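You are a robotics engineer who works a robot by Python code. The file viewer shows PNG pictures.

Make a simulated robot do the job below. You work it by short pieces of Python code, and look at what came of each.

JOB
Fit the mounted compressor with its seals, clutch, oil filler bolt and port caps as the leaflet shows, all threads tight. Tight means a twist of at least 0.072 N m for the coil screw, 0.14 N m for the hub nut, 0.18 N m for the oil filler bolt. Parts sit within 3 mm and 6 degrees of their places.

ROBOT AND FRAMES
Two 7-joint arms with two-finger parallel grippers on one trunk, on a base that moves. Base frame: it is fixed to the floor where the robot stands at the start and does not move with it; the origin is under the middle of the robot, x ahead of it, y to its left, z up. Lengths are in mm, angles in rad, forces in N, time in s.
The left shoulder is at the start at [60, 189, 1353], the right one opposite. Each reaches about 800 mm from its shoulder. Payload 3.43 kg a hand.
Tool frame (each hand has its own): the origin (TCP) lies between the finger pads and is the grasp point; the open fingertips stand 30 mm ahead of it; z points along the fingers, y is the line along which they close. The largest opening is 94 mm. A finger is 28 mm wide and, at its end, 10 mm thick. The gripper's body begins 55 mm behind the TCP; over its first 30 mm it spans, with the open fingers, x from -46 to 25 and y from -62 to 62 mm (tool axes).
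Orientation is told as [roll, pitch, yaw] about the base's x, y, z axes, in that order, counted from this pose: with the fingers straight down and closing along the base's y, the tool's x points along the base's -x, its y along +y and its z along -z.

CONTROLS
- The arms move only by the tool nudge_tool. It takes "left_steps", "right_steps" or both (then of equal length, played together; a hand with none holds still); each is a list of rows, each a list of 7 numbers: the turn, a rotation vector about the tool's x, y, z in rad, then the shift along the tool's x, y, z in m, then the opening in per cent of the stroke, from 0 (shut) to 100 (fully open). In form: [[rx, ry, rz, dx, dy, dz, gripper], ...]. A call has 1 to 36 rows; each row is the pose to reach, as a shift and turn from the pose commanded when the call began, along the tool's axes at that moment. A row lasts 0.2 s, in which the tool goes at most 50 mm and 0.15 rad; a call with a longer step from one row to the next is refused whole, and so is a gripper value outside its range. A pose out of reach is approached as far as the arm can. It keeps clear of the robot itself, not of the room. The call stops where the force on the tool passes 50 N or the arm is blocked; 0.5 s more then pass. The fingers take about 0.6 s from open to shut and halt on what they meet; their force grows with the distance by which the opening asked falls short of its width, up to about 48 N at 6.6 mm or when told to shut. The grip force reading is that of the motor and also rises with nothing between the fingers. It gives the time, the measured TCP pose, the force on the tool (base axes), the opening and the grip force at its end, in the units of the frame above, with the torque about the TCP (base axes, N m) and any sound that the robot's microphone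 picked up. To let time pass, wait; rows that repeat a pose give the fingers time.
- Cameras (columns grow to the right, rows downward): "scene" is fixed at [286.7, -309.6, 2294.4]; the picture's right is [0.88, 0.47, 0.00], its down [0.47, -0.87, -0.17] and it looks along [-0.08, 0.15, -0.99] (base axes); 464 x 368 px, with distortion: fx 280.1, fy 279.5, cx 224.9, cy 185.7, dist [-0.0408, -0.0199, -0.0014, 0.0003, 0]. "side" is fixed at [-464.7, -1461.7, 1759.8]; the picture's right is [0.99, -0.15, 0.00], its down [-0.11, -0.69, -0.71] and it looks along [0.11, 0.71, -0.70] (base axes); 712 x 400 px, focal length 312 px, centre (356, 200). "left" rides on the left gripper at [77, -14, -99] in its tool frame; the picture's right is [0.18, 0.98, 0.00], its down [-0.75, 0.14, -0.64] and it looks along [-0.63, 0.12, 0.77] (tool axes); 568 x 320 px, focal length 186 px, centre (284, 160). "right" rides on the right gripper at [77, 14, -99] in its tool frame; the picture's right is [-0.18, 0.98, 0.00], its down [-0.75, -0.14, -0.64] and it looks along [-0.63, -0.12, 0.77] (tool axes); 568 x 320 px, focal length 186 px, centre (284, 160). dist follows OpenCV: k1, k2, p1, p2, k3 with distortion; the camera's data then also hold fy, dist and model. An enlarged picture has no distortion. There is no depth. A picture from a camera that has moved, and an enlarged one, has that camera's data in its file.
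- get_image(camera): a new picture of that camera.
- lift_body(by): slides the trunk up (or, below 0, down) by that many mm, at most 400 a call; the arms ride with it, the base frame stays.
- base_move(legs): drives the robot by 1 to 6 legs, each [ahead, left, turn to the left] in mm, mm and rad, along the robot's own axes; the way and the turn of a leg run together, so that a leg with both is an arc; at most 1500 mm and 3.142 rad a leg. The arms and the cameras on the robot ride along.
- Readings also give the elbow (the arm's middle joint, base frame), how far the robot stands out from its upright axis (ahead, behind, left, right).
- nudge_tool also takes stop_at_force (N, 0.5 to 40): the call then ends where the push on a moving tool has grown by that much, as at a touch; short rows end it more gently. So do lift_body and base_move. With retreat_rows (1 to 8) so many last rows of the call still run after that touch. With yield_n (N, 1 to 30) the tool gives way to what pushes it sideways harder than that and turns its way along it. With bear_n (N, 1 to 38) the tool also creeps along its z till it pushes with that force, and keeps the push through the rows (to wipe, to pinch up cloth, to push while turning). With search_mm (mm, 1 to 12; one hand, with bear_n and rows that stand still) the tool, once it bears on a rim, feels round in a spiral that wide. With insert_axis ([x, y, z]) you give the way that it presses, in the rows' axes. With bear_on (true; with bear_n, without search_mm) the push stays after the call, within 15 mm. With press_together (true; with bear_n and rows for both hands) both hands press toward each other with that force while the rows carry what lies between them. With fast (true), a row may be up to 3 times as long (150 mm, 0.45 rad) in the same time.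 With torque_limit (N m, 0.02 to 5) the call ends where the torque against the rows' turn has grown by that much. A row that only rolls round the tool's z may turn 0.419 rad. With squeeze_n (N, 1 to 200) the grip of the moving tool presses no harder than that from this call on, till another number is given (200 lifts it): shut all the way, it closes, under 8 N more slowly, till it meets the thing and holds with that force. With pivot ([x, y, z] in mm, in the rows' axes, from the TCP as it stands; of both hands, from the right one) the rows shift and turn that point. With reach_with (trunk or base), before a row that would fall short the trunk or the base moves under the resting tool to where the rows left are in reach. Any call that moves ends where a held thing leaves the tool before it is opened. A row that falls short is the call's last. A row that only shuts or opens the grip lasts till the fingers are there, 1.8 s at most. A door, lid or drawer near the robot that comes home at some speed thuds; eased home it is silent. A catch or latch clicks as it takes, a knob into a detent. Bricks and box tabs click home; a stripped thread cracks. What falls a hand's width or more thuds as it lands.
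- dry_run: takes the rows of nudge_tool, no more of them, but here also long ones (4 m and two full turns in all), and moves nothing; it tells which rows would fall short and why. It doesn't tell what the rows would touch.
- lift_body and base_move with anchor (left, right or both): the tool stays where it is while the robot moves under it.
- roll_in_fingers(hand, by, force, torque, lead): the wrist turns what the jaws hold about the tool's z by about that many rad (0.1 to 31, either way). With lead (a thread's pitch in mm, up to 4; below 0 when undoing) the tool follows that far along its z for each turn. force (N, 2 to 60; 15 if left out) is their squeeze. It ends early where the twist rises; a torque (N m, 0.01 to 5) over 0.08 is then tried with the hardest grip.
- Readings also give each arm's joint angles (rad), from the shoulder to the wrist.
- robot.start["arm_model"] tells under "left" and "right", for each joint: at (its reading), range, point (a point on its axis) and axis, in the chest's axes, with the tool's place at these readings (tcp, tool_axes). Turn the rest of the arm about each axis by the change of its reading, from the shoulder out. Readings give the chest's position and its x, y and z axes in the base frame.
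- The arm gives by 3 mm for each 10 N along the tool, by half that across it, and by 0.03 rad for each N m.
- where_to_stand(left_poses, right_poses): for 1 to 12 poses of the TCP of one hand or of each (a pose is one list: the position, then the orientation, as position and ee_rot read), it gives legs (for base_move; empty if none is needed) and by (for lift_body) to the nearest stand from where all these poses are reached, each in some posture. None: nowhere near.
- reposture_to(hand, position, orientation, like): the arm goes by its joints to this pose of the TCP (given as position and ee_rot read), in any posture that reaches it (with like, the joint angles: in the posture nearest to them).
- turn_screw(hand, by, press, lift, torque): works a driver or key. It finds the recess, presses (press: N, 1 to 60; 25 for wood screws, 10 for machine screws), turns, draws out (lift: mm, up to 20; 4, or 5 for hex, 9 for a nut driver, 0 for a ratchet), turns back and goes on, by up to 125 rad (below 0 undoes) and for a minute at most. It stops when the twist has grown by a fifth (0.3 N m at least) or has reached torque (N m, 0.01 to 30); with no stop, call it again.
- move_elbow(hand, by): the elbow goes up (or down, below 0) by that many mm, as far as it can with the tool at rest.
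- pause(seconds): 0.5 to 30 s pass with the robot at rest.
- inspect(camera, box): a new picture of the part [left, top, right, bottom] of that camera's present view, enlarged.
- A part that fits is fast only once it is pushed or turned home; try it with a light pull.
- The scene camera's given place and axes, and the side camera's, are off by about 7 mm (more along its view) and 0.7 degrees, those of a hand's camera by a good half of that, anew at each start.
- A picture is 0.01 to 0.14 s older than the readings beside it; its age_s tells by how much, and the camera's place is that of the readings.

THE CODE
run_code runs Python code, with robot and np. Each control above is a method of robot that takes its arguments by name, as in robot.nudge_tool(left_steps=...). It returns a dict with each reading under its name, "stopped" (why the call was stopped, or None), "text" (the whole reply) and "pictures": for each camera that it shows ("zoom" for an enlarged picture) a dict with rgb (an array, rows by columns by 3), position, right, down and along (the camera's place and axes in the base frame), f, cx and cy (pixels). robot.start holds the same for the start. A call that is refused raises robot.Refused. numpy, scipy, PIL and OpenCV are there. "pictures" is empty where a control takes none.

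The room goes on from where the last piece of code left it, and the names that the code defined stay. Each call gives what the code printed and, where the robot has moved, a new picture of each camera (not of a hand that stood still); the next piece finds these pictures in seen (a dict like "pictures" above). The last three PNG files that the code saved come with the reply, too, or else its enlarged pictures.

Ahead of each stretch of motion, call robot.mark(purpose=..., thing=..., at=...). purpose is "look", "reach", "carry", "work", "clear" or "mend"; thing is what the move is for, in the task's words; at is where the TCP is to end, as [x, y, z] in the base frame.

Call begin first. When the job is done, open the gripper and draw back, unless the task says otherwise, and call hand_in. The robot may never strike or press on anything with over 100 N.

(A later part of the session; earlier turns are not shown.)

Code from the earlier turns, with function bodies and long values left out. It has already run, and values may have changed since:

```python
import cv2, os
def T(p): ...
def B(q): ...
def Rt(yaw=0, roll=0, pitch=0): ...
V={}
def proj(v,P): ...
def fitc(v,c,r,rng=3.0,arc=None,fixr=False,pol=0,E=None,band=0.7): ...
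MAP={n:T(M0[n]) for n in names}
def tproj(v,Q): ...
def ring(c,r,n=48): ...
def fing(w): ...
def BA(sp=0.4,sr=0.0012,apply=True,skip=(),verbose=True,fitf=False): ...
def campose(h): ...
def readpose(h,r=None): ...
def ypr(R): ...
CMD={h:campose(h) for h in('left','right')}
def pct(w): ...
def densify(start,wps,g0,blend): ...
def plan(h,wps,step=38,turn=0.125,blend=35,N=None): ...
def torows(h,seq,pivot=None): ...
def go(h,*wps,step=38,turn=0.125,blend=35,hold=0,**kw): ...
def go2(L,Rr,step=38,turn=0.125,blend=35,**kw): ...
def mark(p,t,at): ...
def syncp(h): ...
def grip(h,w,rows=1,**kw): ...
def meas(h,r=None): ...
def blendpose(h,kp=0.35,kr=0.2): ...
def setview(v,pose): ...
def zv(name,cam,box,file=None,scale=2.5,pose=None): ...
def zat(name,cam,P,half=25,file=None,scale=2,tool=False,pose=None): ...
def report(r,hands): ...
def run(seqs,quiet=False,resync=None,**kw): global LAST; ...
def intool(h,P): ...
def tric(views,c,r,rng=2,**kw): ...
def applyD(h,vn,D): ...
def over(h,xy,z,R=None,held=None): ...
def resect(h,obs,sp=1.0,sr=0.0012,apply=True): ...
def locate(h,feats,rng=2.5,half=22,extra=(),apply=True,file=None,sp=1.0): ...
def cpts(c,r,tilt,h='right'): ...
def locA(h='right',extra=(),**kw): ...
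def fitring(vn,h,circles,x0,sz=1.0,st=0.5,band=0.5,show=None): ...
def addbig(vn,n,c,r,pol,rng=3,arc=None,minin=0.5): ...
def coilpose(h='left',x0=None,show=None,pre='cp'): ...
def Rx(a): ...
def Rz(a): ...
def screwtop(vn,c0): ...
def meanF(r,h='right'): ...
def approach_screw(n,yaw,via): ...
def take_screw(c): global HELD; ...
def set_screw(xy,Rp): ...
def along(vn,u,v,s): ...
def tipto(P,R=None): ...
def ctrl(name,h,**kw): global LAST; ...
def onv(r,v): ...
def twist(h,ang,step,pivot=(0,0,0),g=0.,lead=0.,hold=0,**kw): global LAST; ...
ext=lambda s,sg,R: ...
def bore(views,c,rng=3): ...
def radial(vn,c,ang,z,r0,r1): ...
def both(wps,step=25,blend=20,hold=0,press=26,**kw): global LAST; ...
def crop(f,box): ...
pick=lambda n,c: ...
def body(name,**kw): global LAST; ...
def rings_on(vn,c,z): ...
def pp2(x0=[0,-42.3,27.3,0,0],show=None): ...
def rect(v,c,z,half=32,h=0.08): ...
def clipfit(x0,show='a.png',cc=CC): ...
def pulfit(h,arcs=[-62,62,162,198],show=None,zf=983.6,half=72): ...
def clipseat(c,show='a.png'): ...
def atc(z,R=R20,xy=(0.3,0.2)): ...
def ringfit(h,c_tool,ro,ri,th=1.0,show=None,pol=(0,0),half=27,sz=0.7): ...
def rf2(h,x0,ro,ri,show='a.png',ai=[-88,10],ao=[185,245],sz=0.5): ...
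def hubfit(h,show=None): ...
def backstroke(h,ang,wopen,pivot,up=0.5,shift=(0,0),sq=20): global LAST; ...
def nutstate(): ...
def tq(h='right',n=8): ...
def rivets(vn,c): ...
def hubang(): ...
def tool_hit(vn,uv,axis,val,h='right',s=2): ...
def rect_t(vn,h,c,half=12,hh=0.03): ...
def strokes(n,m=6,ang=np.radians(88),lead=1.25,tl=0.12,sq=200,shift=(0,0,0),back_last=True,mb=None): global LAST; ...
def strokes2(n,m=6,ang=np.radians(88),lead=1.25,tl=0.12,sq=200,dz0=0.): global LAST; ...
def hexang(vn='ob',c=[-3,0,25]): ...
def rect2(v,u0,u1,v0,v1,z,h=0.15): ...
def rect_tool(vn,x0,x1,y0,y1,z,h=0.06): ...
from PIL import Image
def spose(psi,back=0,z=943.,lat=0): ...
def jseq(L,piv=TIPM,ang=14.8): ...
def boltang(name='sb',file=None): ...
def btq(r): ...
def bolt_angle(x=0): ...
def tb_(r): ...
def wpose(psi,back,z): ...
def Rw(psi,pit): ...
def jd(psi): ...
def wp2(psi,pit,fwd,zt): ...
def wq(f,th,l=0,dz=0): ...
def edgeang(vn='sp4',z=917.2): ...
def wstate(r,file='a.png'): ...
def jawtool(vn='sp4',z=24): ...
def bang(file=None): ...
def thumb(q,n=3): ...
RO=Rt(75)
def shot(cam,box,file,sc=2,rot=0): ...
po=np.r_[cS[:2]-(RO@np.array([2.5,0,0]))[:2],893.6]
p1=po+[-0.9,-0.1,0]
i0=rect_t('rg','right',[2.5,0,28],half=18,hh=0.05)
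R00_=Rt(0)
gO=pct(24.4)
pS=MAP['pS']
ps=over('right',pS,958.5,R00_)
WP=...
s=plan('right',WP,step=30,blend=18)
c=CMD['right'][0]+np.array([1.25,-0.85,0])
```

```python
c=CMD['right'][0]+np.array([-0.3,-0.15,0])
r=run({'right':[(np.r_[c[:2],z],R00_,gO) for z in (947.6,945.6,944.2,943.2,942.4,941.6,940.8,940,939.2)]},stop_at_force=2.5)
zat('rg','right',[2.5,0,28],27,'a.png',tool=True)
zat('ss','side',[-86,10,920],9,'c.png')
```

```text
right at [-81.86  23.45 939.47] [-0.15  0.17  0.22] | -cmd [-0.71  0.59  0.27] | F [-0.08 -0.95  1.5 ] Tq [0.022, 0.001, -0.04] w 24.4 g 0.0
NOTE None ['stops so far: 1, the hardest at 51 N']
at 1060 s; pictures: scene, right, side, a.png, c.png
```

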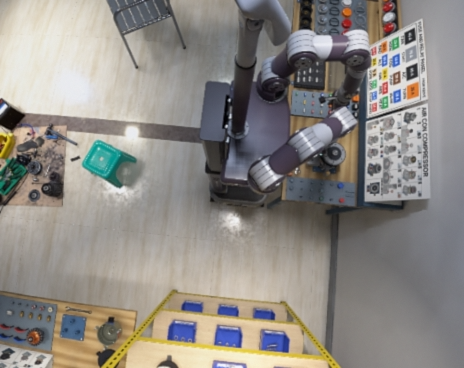

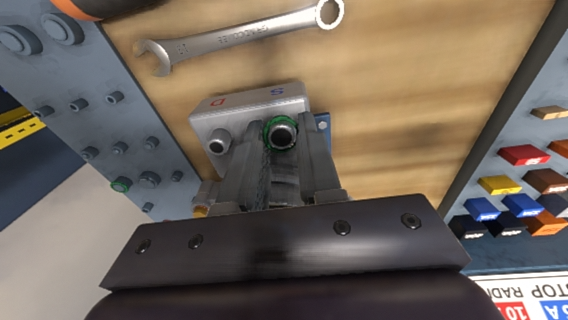

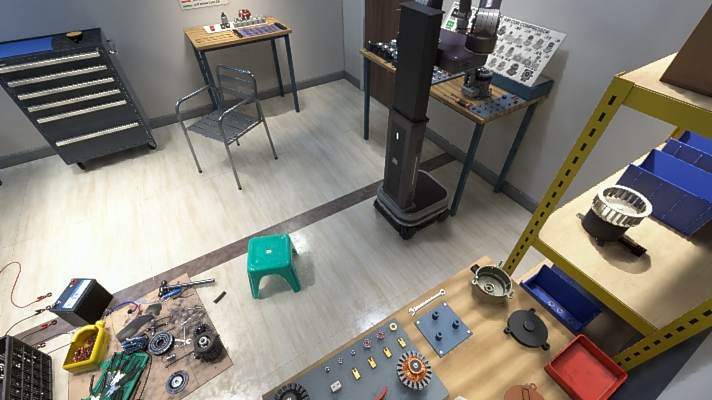

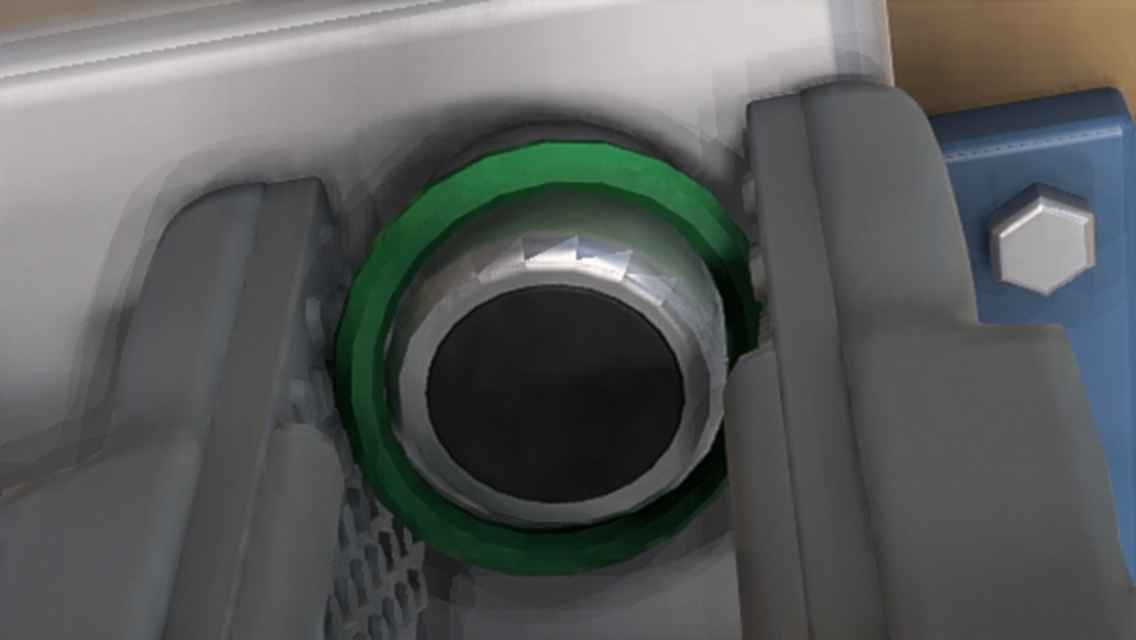

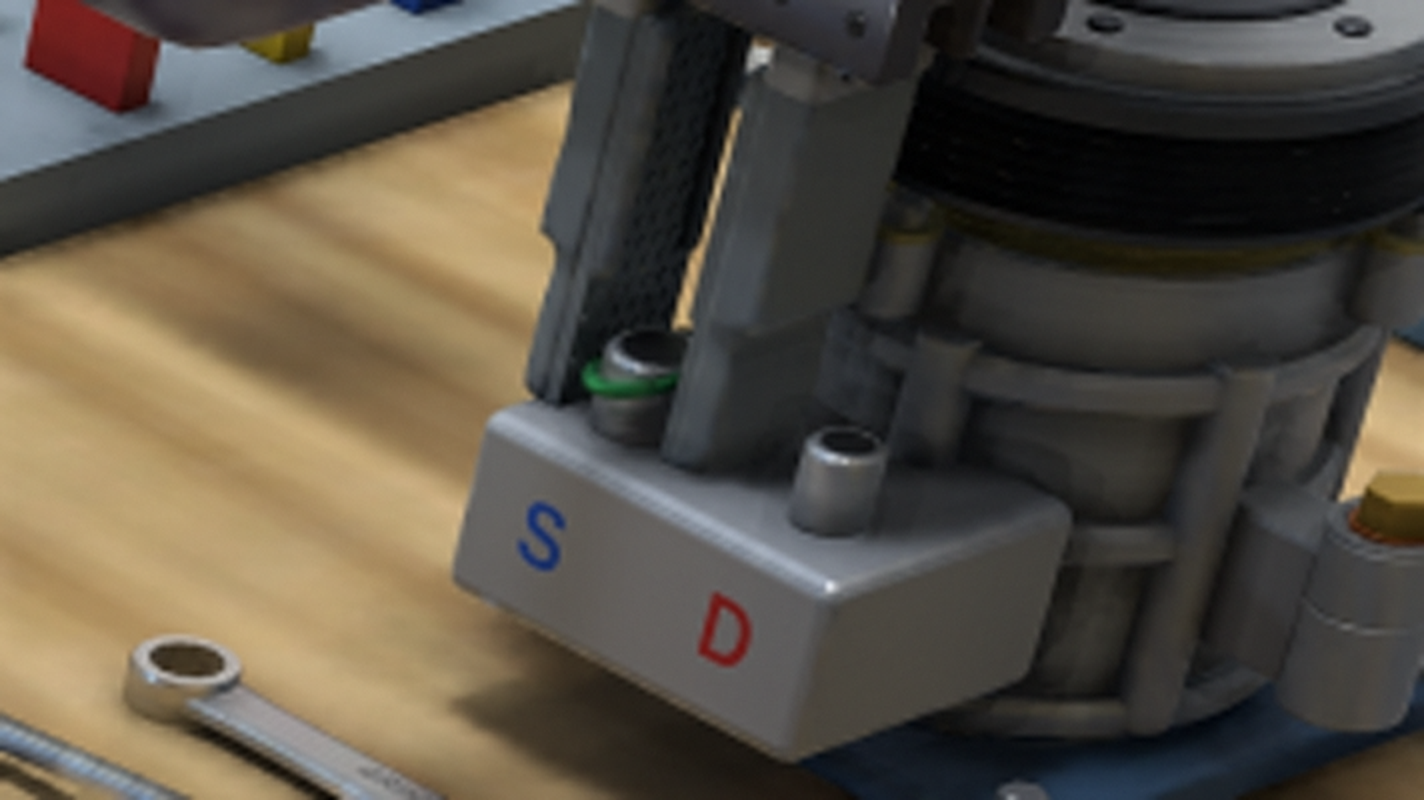

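```python
c=CMD['right'][0].copy()
mark('work','large O-ring',[c[0],c[1],942])
r=run({'right':[(c,R00_,pct(31))]*2+[(np.r_[c[:2],z],R00_,pct(31)) for z in (945,951,954.2,954.2)]})
zat('rg','right',[4,0,33],27,'a.png',tool=True)
Image.fromarray(rect_t('rg','right',[4,0,33],half=18,hh=0.05)).save('b.png')
zat('ss','side',[-86,10,920],9,'c.png')
```

```text
right at [-82.59  23.5  954.93] [-0.14  0.2   0.19] | -cmd [-1.44  0.64  0.73] | F [ 0.25 -0.43 -0.1 ] Tq [-0.007, 0.035, -0.01] w 31.2 g 0.0
NOTE None ['stops so far: 1, the hardest at 51 N']
at 1061 s; pictures: scene, right, side, a.png, b.png, c.png
```

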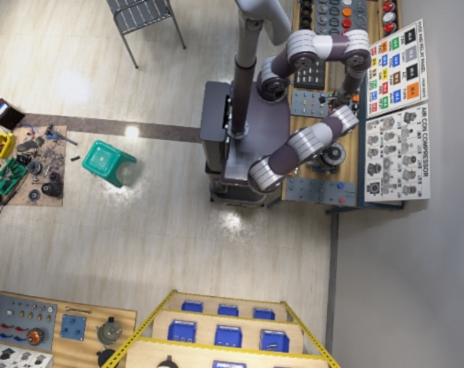

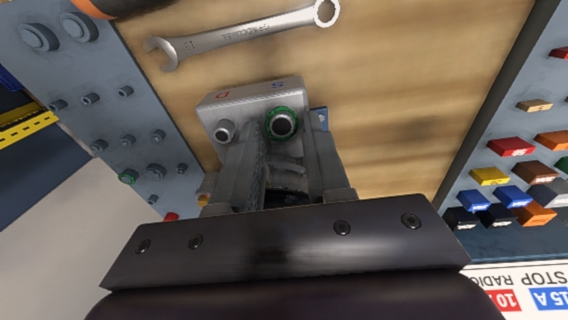

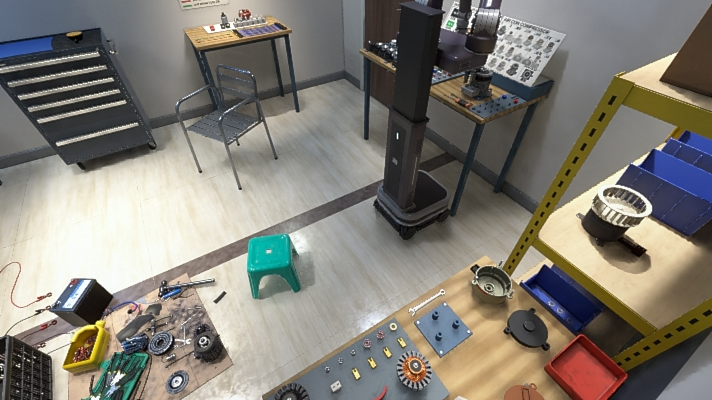

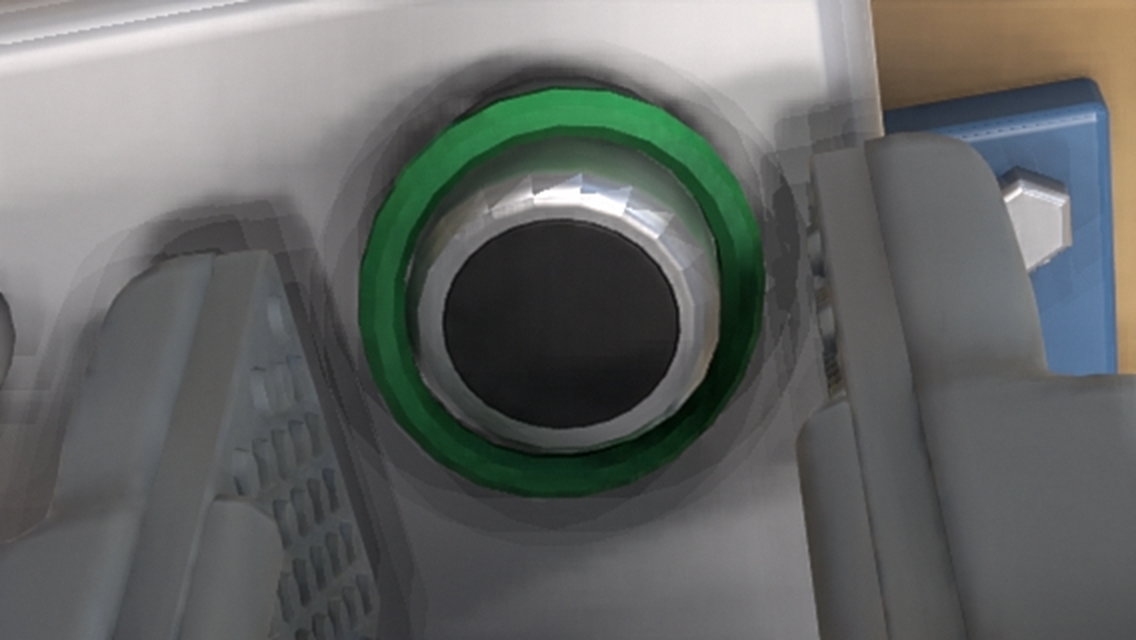

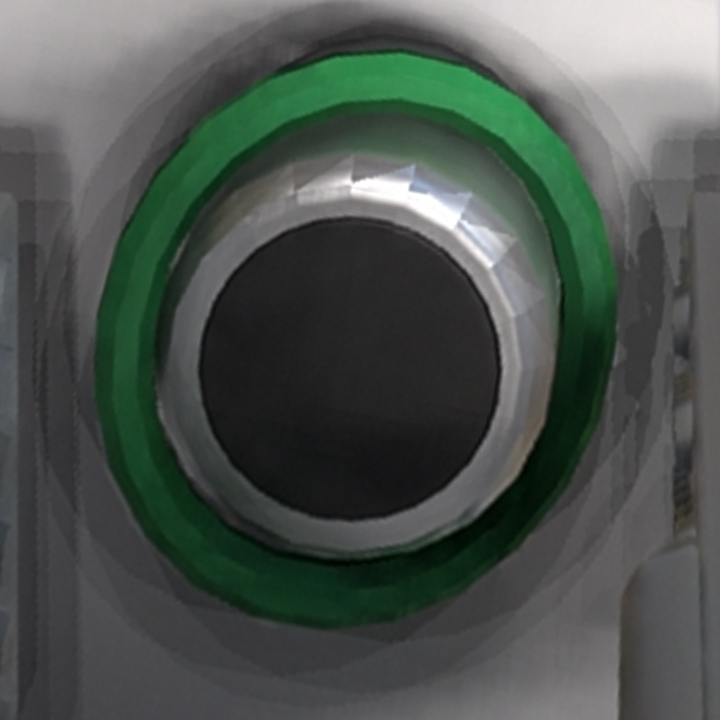

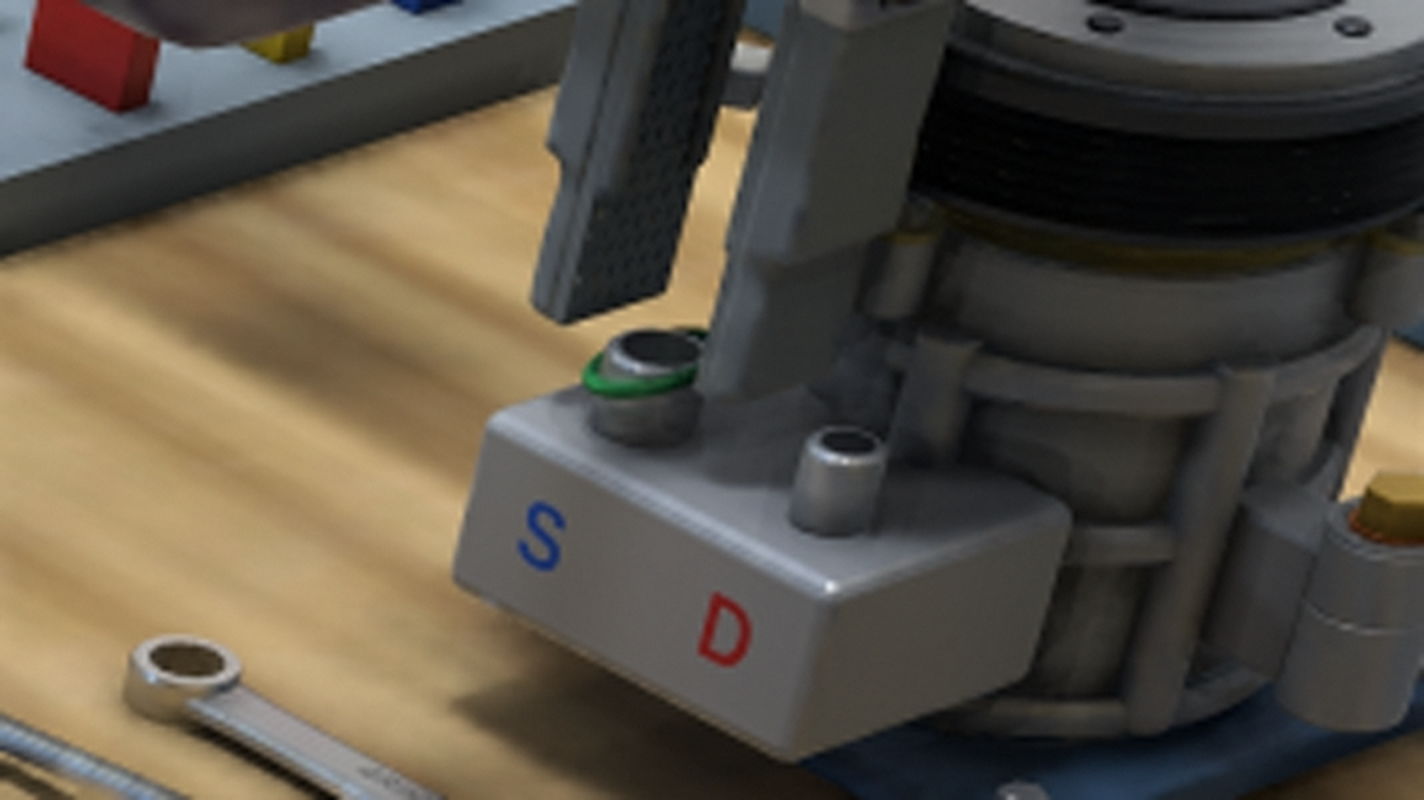

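```python
c=CMD['right'][0]+[0,-0.15,0];gP=pct(20.3)
r=run({'right':[(c,R00_,gP)]*2})
r=run({'right':[(np.r_[c[:2],z],R00_,gP) for z in np.arange(952.4,937,-1.5)]},stop_at_force=9)
zat('rg','right',[4,0,28],27,'a.png',tool=True)
zat('ss','side',[-86,10,920],9,'c.png')
```

```text
right at [-81.54  22.83 954.88] [-0.05  0.1   0.17] | -cmd [-0.39  0.12  0.68] | F [ 0.5   0.66 -0.3 ] Tq [0.02, -0.03, 0.05] w 21.2 g 0.3
NOTE None ['stops so far: 1, the hardest at 51 N']
right at [-81.51  23.53 949.13] [-0.04  0.06  0.19] | -cmd [-0.35  0.82 11.73] | F [ 0.19 -2.36  0.6 ] Tq [0.021, -0.052, 0.02] w 21.4 g 0.7
NOTE stopped in row 8 (right hand): the force on the tool changed by as much as was asked; the commanded pose now lies on the row's line, as far along as the tool got ['stops so far: 1, the hardest at 51 N', "stopped in row 8 (right hand): the force on the tool changed by as much as was asked; the commanded pose now lies on the row's line, as far along as the tool got"]
at 1065 s; pictures: scene, right, side, a.png, c.png
```

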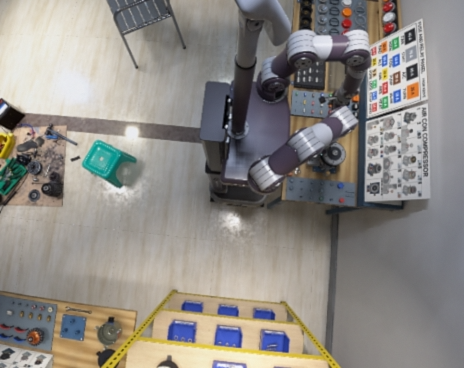

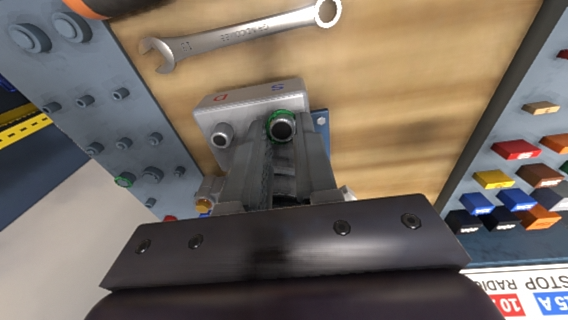

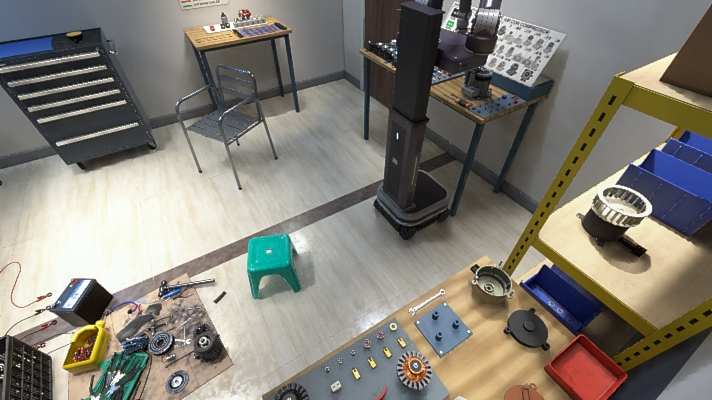

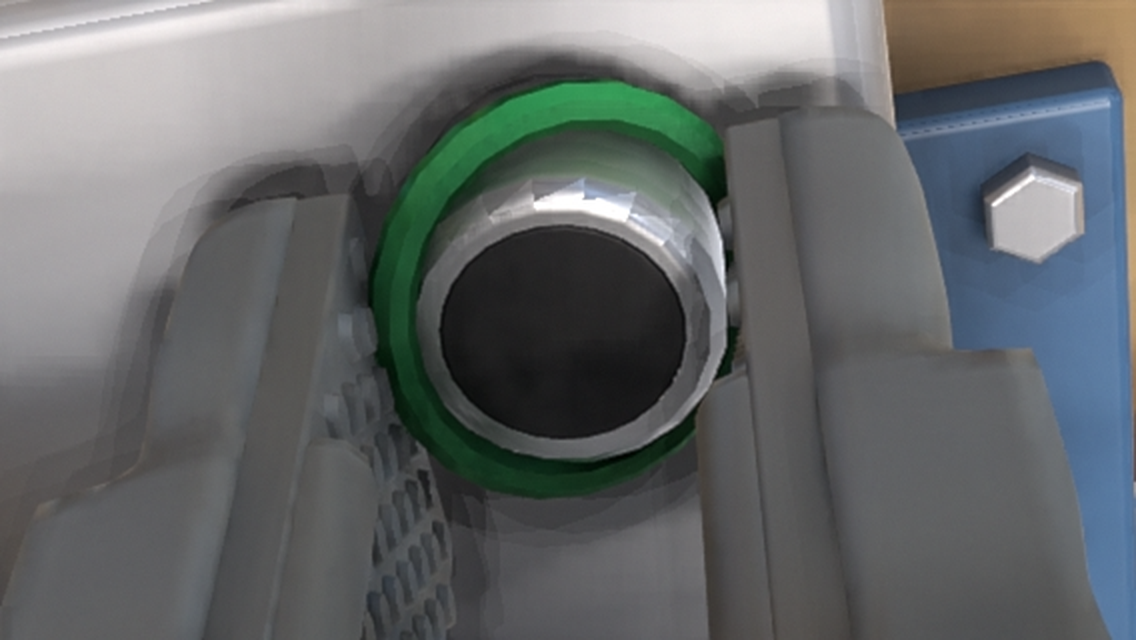

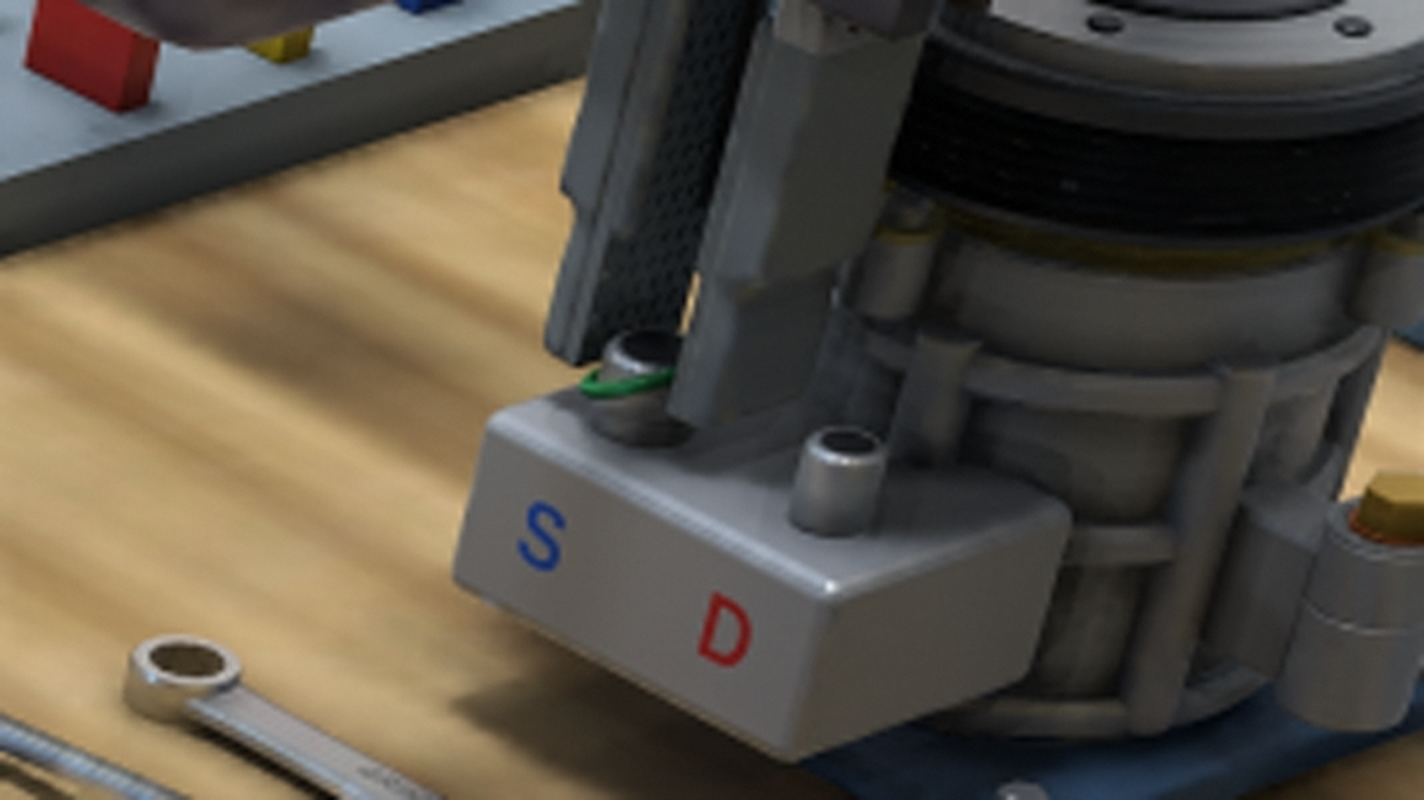

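```python
c=CMD['right'][0].copy()
mark('mend','large O-ring',[c[0],c[1],953])
r=run({'right':[(c,R00_,pct(30))]*2+[(np.r_[c[:2],z],R00_,pct(30)) for z in (951.5,953.2,953.2)]})
zat('rg','right',[4,0,33],27,'a.png',tool=True)
Image.fromarray(rect_t('rg','right',[4,0,29],half=18,hh=0.05)).save('b.png')
zat('ss','side',[-86,10,920],9,'c.png')
```

```text
right at [-82.16  23.74 952.24] [-0.07  0.09  0.19] | -cmd [-0.65  0.21 -0.96] | F [ 0.41 -0.06 -0.7 ] Tq [0.008, 0.018, 0.0] w 30.2 g 0.1
NOTE None ['stops so far: 1, the hardest at 51 N']
at 1066 s; pictures: scene, right, side, a.png, b.png, c.png
```

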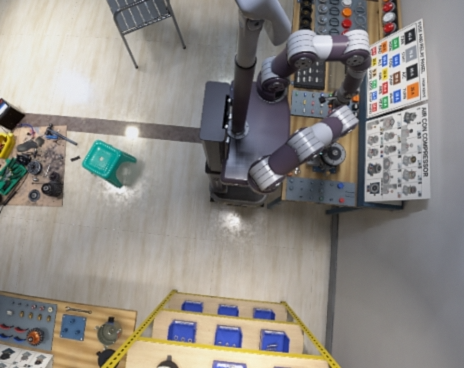

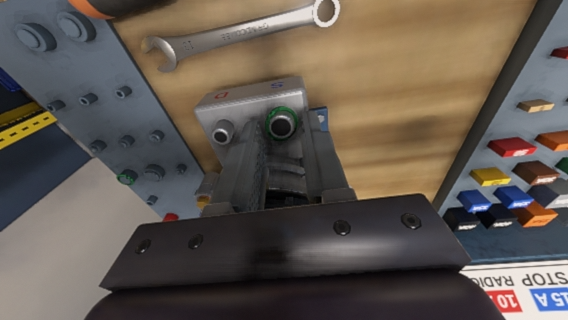

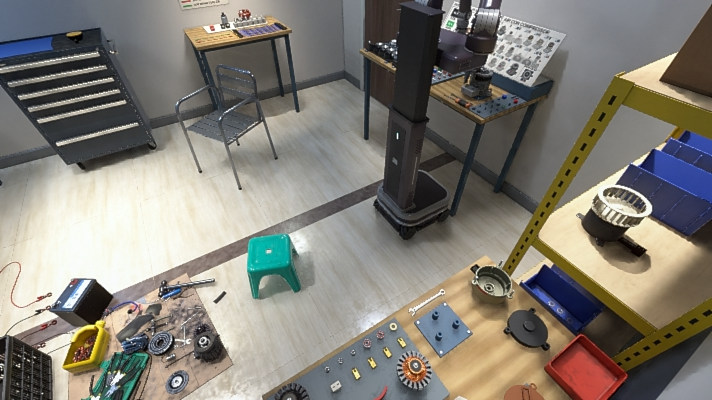

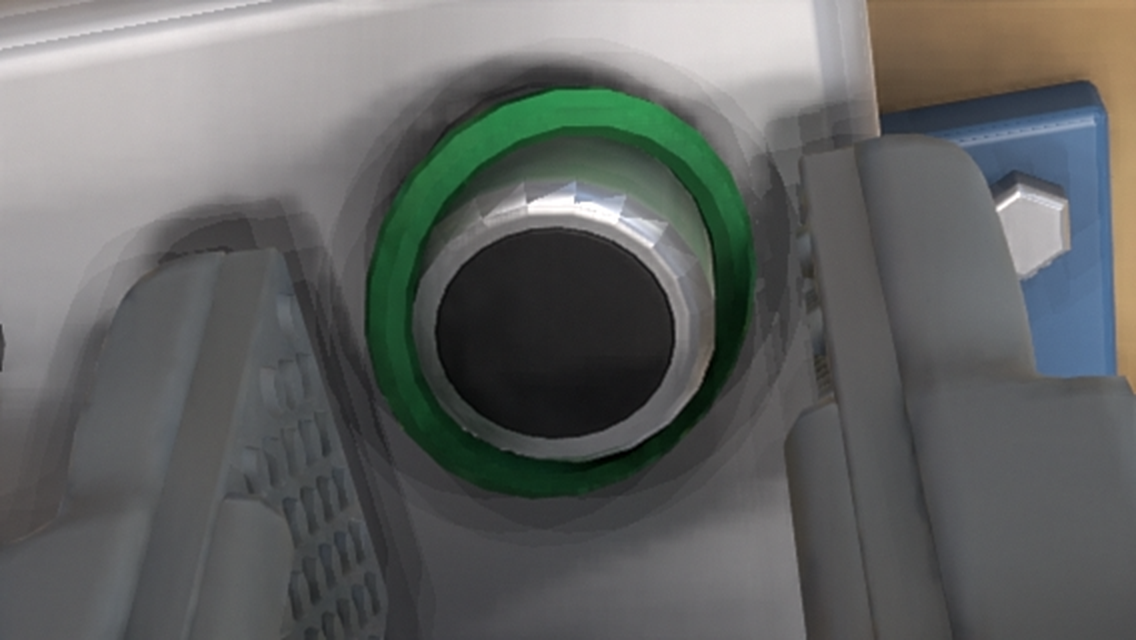

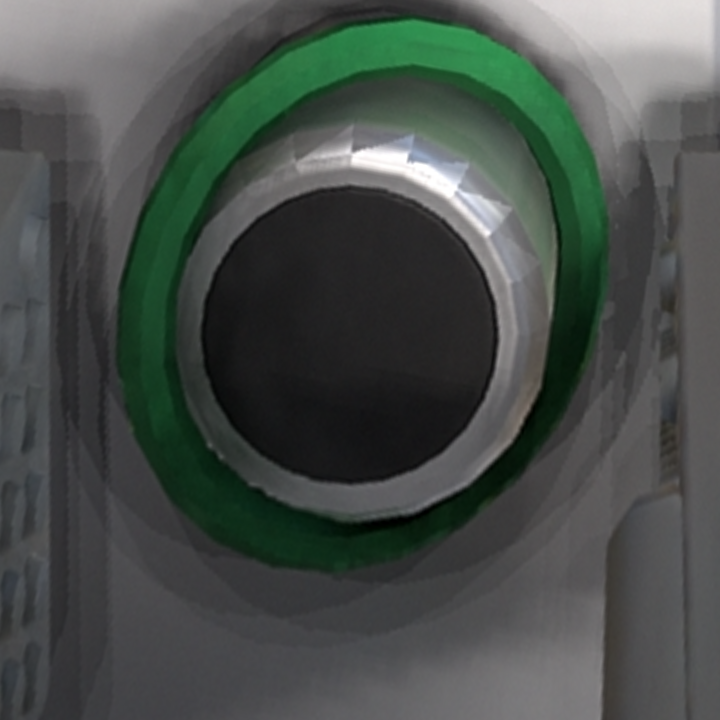

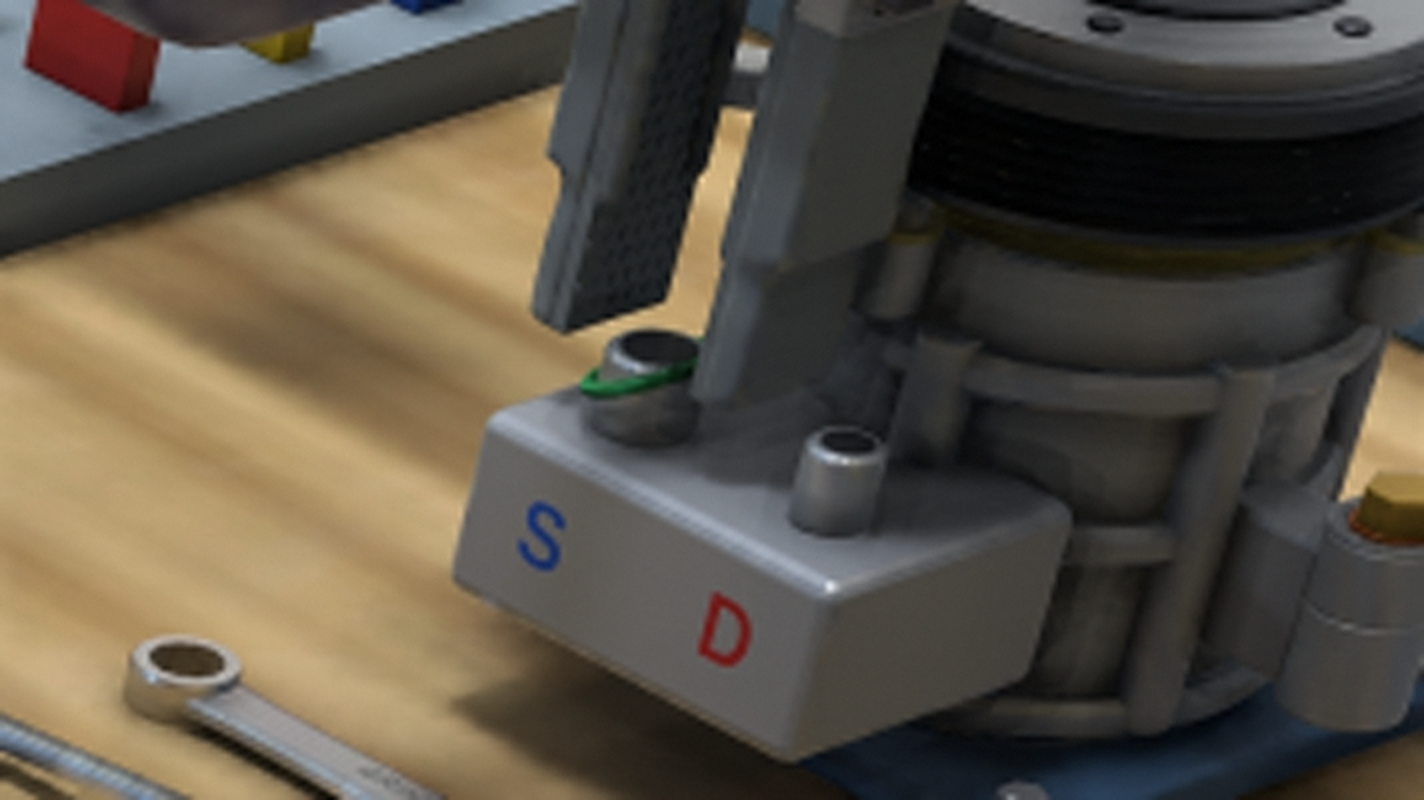

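```python
zat('sl','left',[-86.5,23.9,918],27,'a.png')
print(proj('sl',MAP['pS'])*2)
zat('sc','scene',[-86.5,23.9,918],31,'c.png')
# ring centre line from the right camera, assuming a cord centre radius about the tube axis
f=fitc('rg',MAP['pS']+[0.6,-0.2,0],7.3,2.5,pol=1);print(f['c'],f['r'],f['inl']);cT=f['c']
def green(vn):
    a=V[vn]['rgb'].astype(np.float32);return (a[...,1]>1.25*a[...,0])&(a[...,1]>1.12*a[...,2])
for vn in ('rg','sl'):
    m=cv2.GaussianBlur(green(vn).astype(np.float32),(0,0),1.0);out=[]
    for rr in (11.8,):
        for a in range(0,360,20):
            zs=np.arange(906,928,0.2);P=np.c_[np.full_like(zs,cT[0]+rr*np.cos(np.radians(a))),np.full_like(zs,cT[1]+rr*np.sin(np.radians(a))),zs]
            uv=proj(vn,P).astype(np.float32);w=cv2.remap(m,uv[None,:,0],uv[None,:,1],cv2.INTER_LINEAR)[0]
            out.append((a,(round(float(zs[w>.5].min()),1),round(float(zs[w>.5].max()),1)) if (w>.5).any() else None))
    print(vn,out)
```

```text
[515.74  69.85]
[-86.7   22.99 924.06] 7.450685035468983 1.0
rg [(0, (920.4, 924.0)), (20, (920.0, 923.0)), (40, (918.8, 922.0)), (60, (906.0, 922.0)), (80, (906.0, 924.0)), (100, (909.0, 927.8)), (120, (911.2, 924.4)), (140, (912.4, 920.8)), (160, (913.4, 924.8)), (180, (915.0, 922.6)), (200, (916.0, 927.6)), (220, (917.0, 927.8)), (240, (917.4, 927.8)), (260, (908.4, 923.4)), (280, (906.0, 923.8)), (300, (916.0, 924.2)), (320, (919.2, 924.6)), (340, (919.8, 924.6))]
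sl [(0, None), (20, None), (40, None), (60, None), (80, None), (100, None), (120, None), (140, None), (160, None), (180, None), (200, None), (220, None), (240, None), (260, None), (280, None), (300, None), (320, None), (340, None)]
at 1066 s; pictures: a.png, c.png
```

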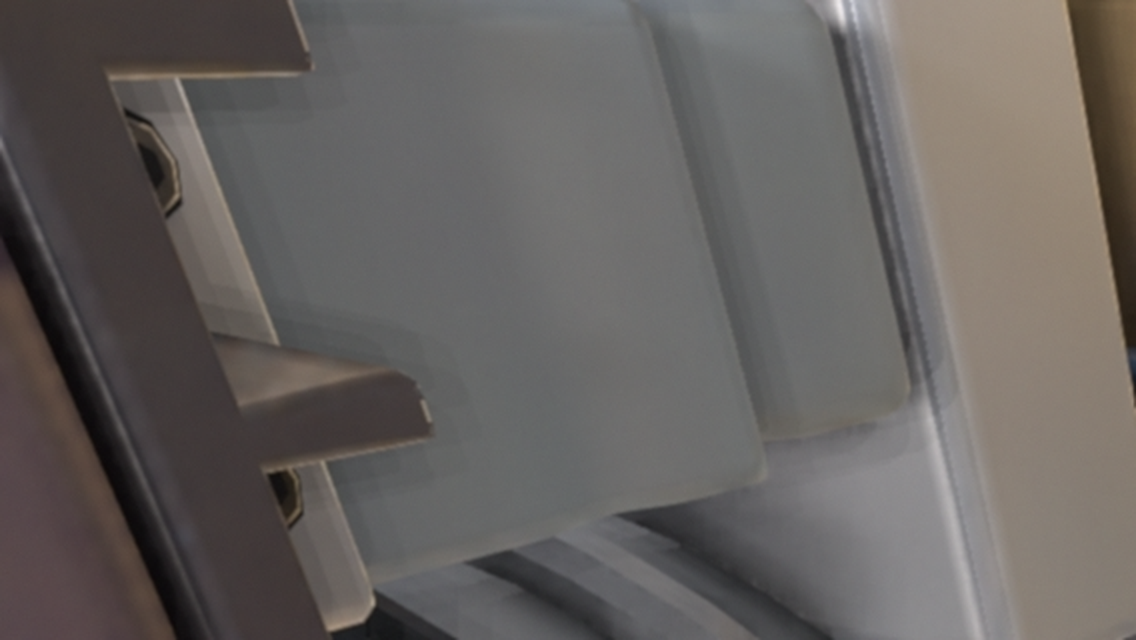

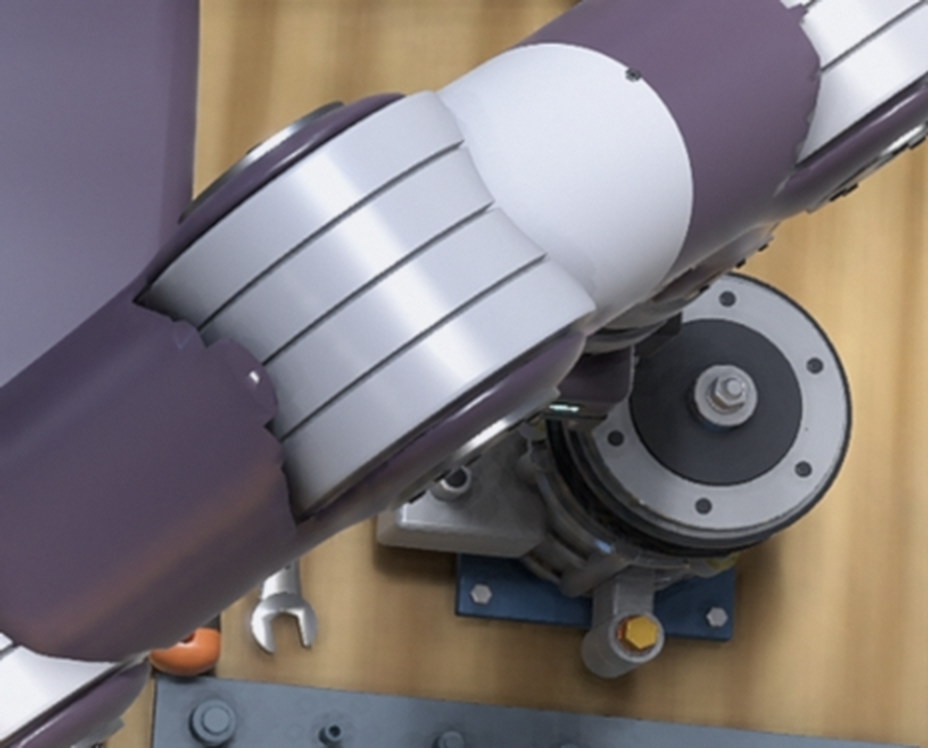

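```python
zat('ss','side',[-86.5,23.9,920],33.4/5.5*1.0)
def ringshape(cT,rt=11.8,az=range(120,341,20),ptop=None):
    a=V['ss']['rgb'].astype(np.float32);c0=proj('ss',cT);x0,y0=c0.round().astype(int)
    sub=a[y0-9:y0+10,x0-16:x0+17].mean(-1);w=np.maximum(np.percentile(sub,45)-sub,0)*(~green('ss')[y0-9:y0+10,x0-16:x0+17])
    Y,X=np.mgrid[y0-9:y0+10,x0-16:x0+17];off=np.array([(w*X).sum(),(w*Y).sum()])/w.sum()-c0 if ptop is None else np.array(ptop)-c0
    print('side offset',off)
    ms={vn:cv2.distanceTransform(cv2.morphologyEx(cv2.resize(green(vn).astype(np.uint8)*255,None,fx=3,fy=3,interpolation=cv2.INTER_CUBIC)//128,cv2.MORPH_CLOSE,np.ones((5,5),np.uint8)),cv2.DIST_L2,5) for vn in('rg','ss')}
    for an in az:
        Rr,Z=np.meshgrid(np.arange(rt-4,rt+4,.1),np.arange(906,927,.1));P=np.stack([cT[0]+Rr*np.cos(np.radians(an)),cT[1]+Rr*np.sin(np.radians(an)),Z],-1);sc=1
        for vn in ms:
            uv=((proj(vn,P.reshape(-1,3))+(off if vn=='ss' else 0))*3+1).astype(np.float32).reshape(*Z.shape,2);sc=sc*cv2.remap(ms[vn],uv[...,0],uv[...,1],cv2.INTER_LINEAR)
        k=sc.argmax();print(an,'r',Rr.flat[k].round(1),'z',Z.flat[k].round(1),'q',sc.flat[k].round(0),end=' | ')
ringshape(cT)
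a=V['ss']['rgb'];x0,y0=proj('ss',cT).round().astype(int)
Image.fromarray(a[y0-50:y0+70,x0-70:x0+70]).resize((980,840),Image.BICUBIC).save('a.png');print(x0,y0)
```

```text
side offset [-7.45 -4.28]
120 r 10.1 z 913.2 q 86.0 | 140 r 10.1 z 914.8 q 115.0 | 160 r 11.1 z 916.5 q 253.0 | 180 r 11.6 z 918.3 q 592.0 | 200 r 11.4 z 919.8 q 535.0 | 220 r 11.0 z 921.2 q 526.0 | 240 r 10.5 z 922.2 q 463.0 | 260 r 10.3 z 923.5 q 502.0 | 280 r 9.9 z 924.2 q 155.0 | 300 r 8.3 z 921.7 q 13.0 | 320 r 7.8 z 906.0 q 0.0 | 340 r 7.8 z 906.0 q 0.0 | 360 190
at 1066 s; pictures: a.png
```

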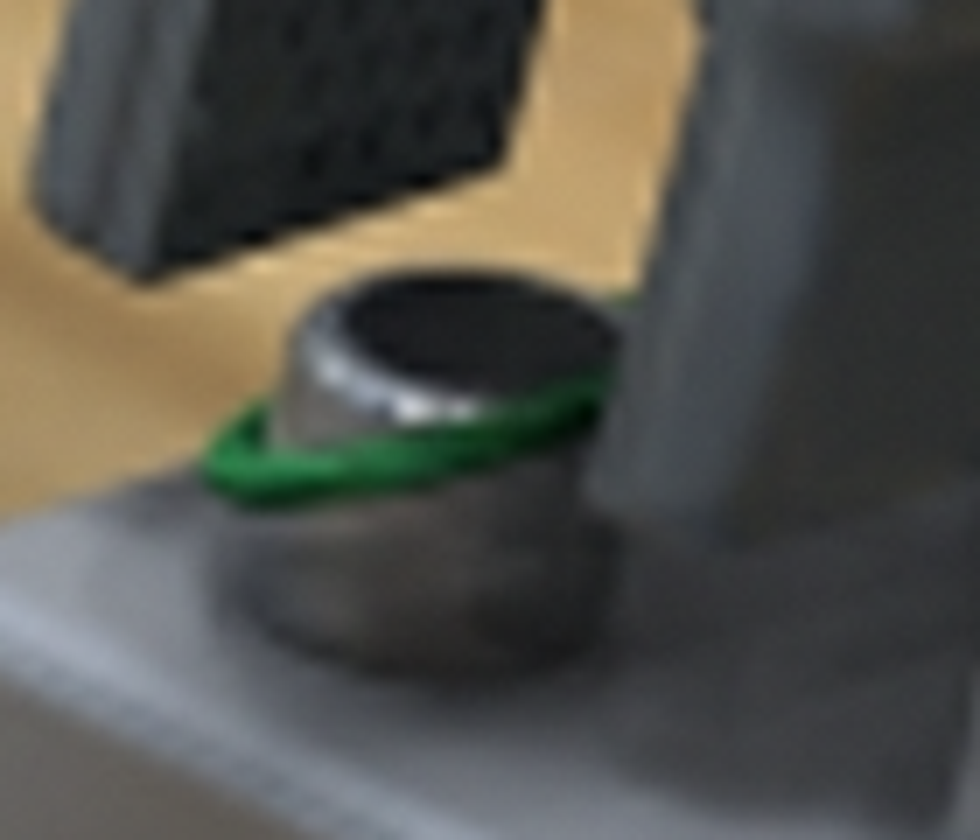

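```python
R28=Rt(28);g30=pct(30)
pa=np.r_[cT[:2]-(R28@np.array([-4.5,-5.9,0]))[:2],958.3];print(pa)
c=CMD['right'][0].copy()
mark('mend','large O-ring',[pa[0],pa[1],947])
r=go('right',(np.r_[c[:2],959.5],R00_,g30),(pa+[0,0,1.2],R28,g30),(pa,R28,g30),step=12,turn=0.13,blend=3,stop_at_force=6)
zat('rg','right',[-4.5,-5,34],27,'a.png',tool=True)
f=fitc('rg',cT,7.4,2.5,pol=1,arc=[60,260]);print(f['c'],f['r'],f['inl'],intool('right',f['c']))
zat('ss','side',[-86,10,920],9,'c.png')
```

```text
[-93.45  26.08 958.3 ]
right at [-93.82  25.87 957.9 ] [ 0.15  0.03 27.86] | -cmd [-0.37 -0.21 -0.4 ] | F [-0.49 -0.12  0.9 ] Tq [-0.009, 0.004, 0.02] w 30.1 g 0.1
NOTE None ['stops so far: 1, the hardest at 51 N']
[-86.4   23.22 924.06] 7.468156992605621 1.0 [-4.88 -5.84 34.24]
at 1068 s; pictures: scene, right, side, a.png, c.png
```

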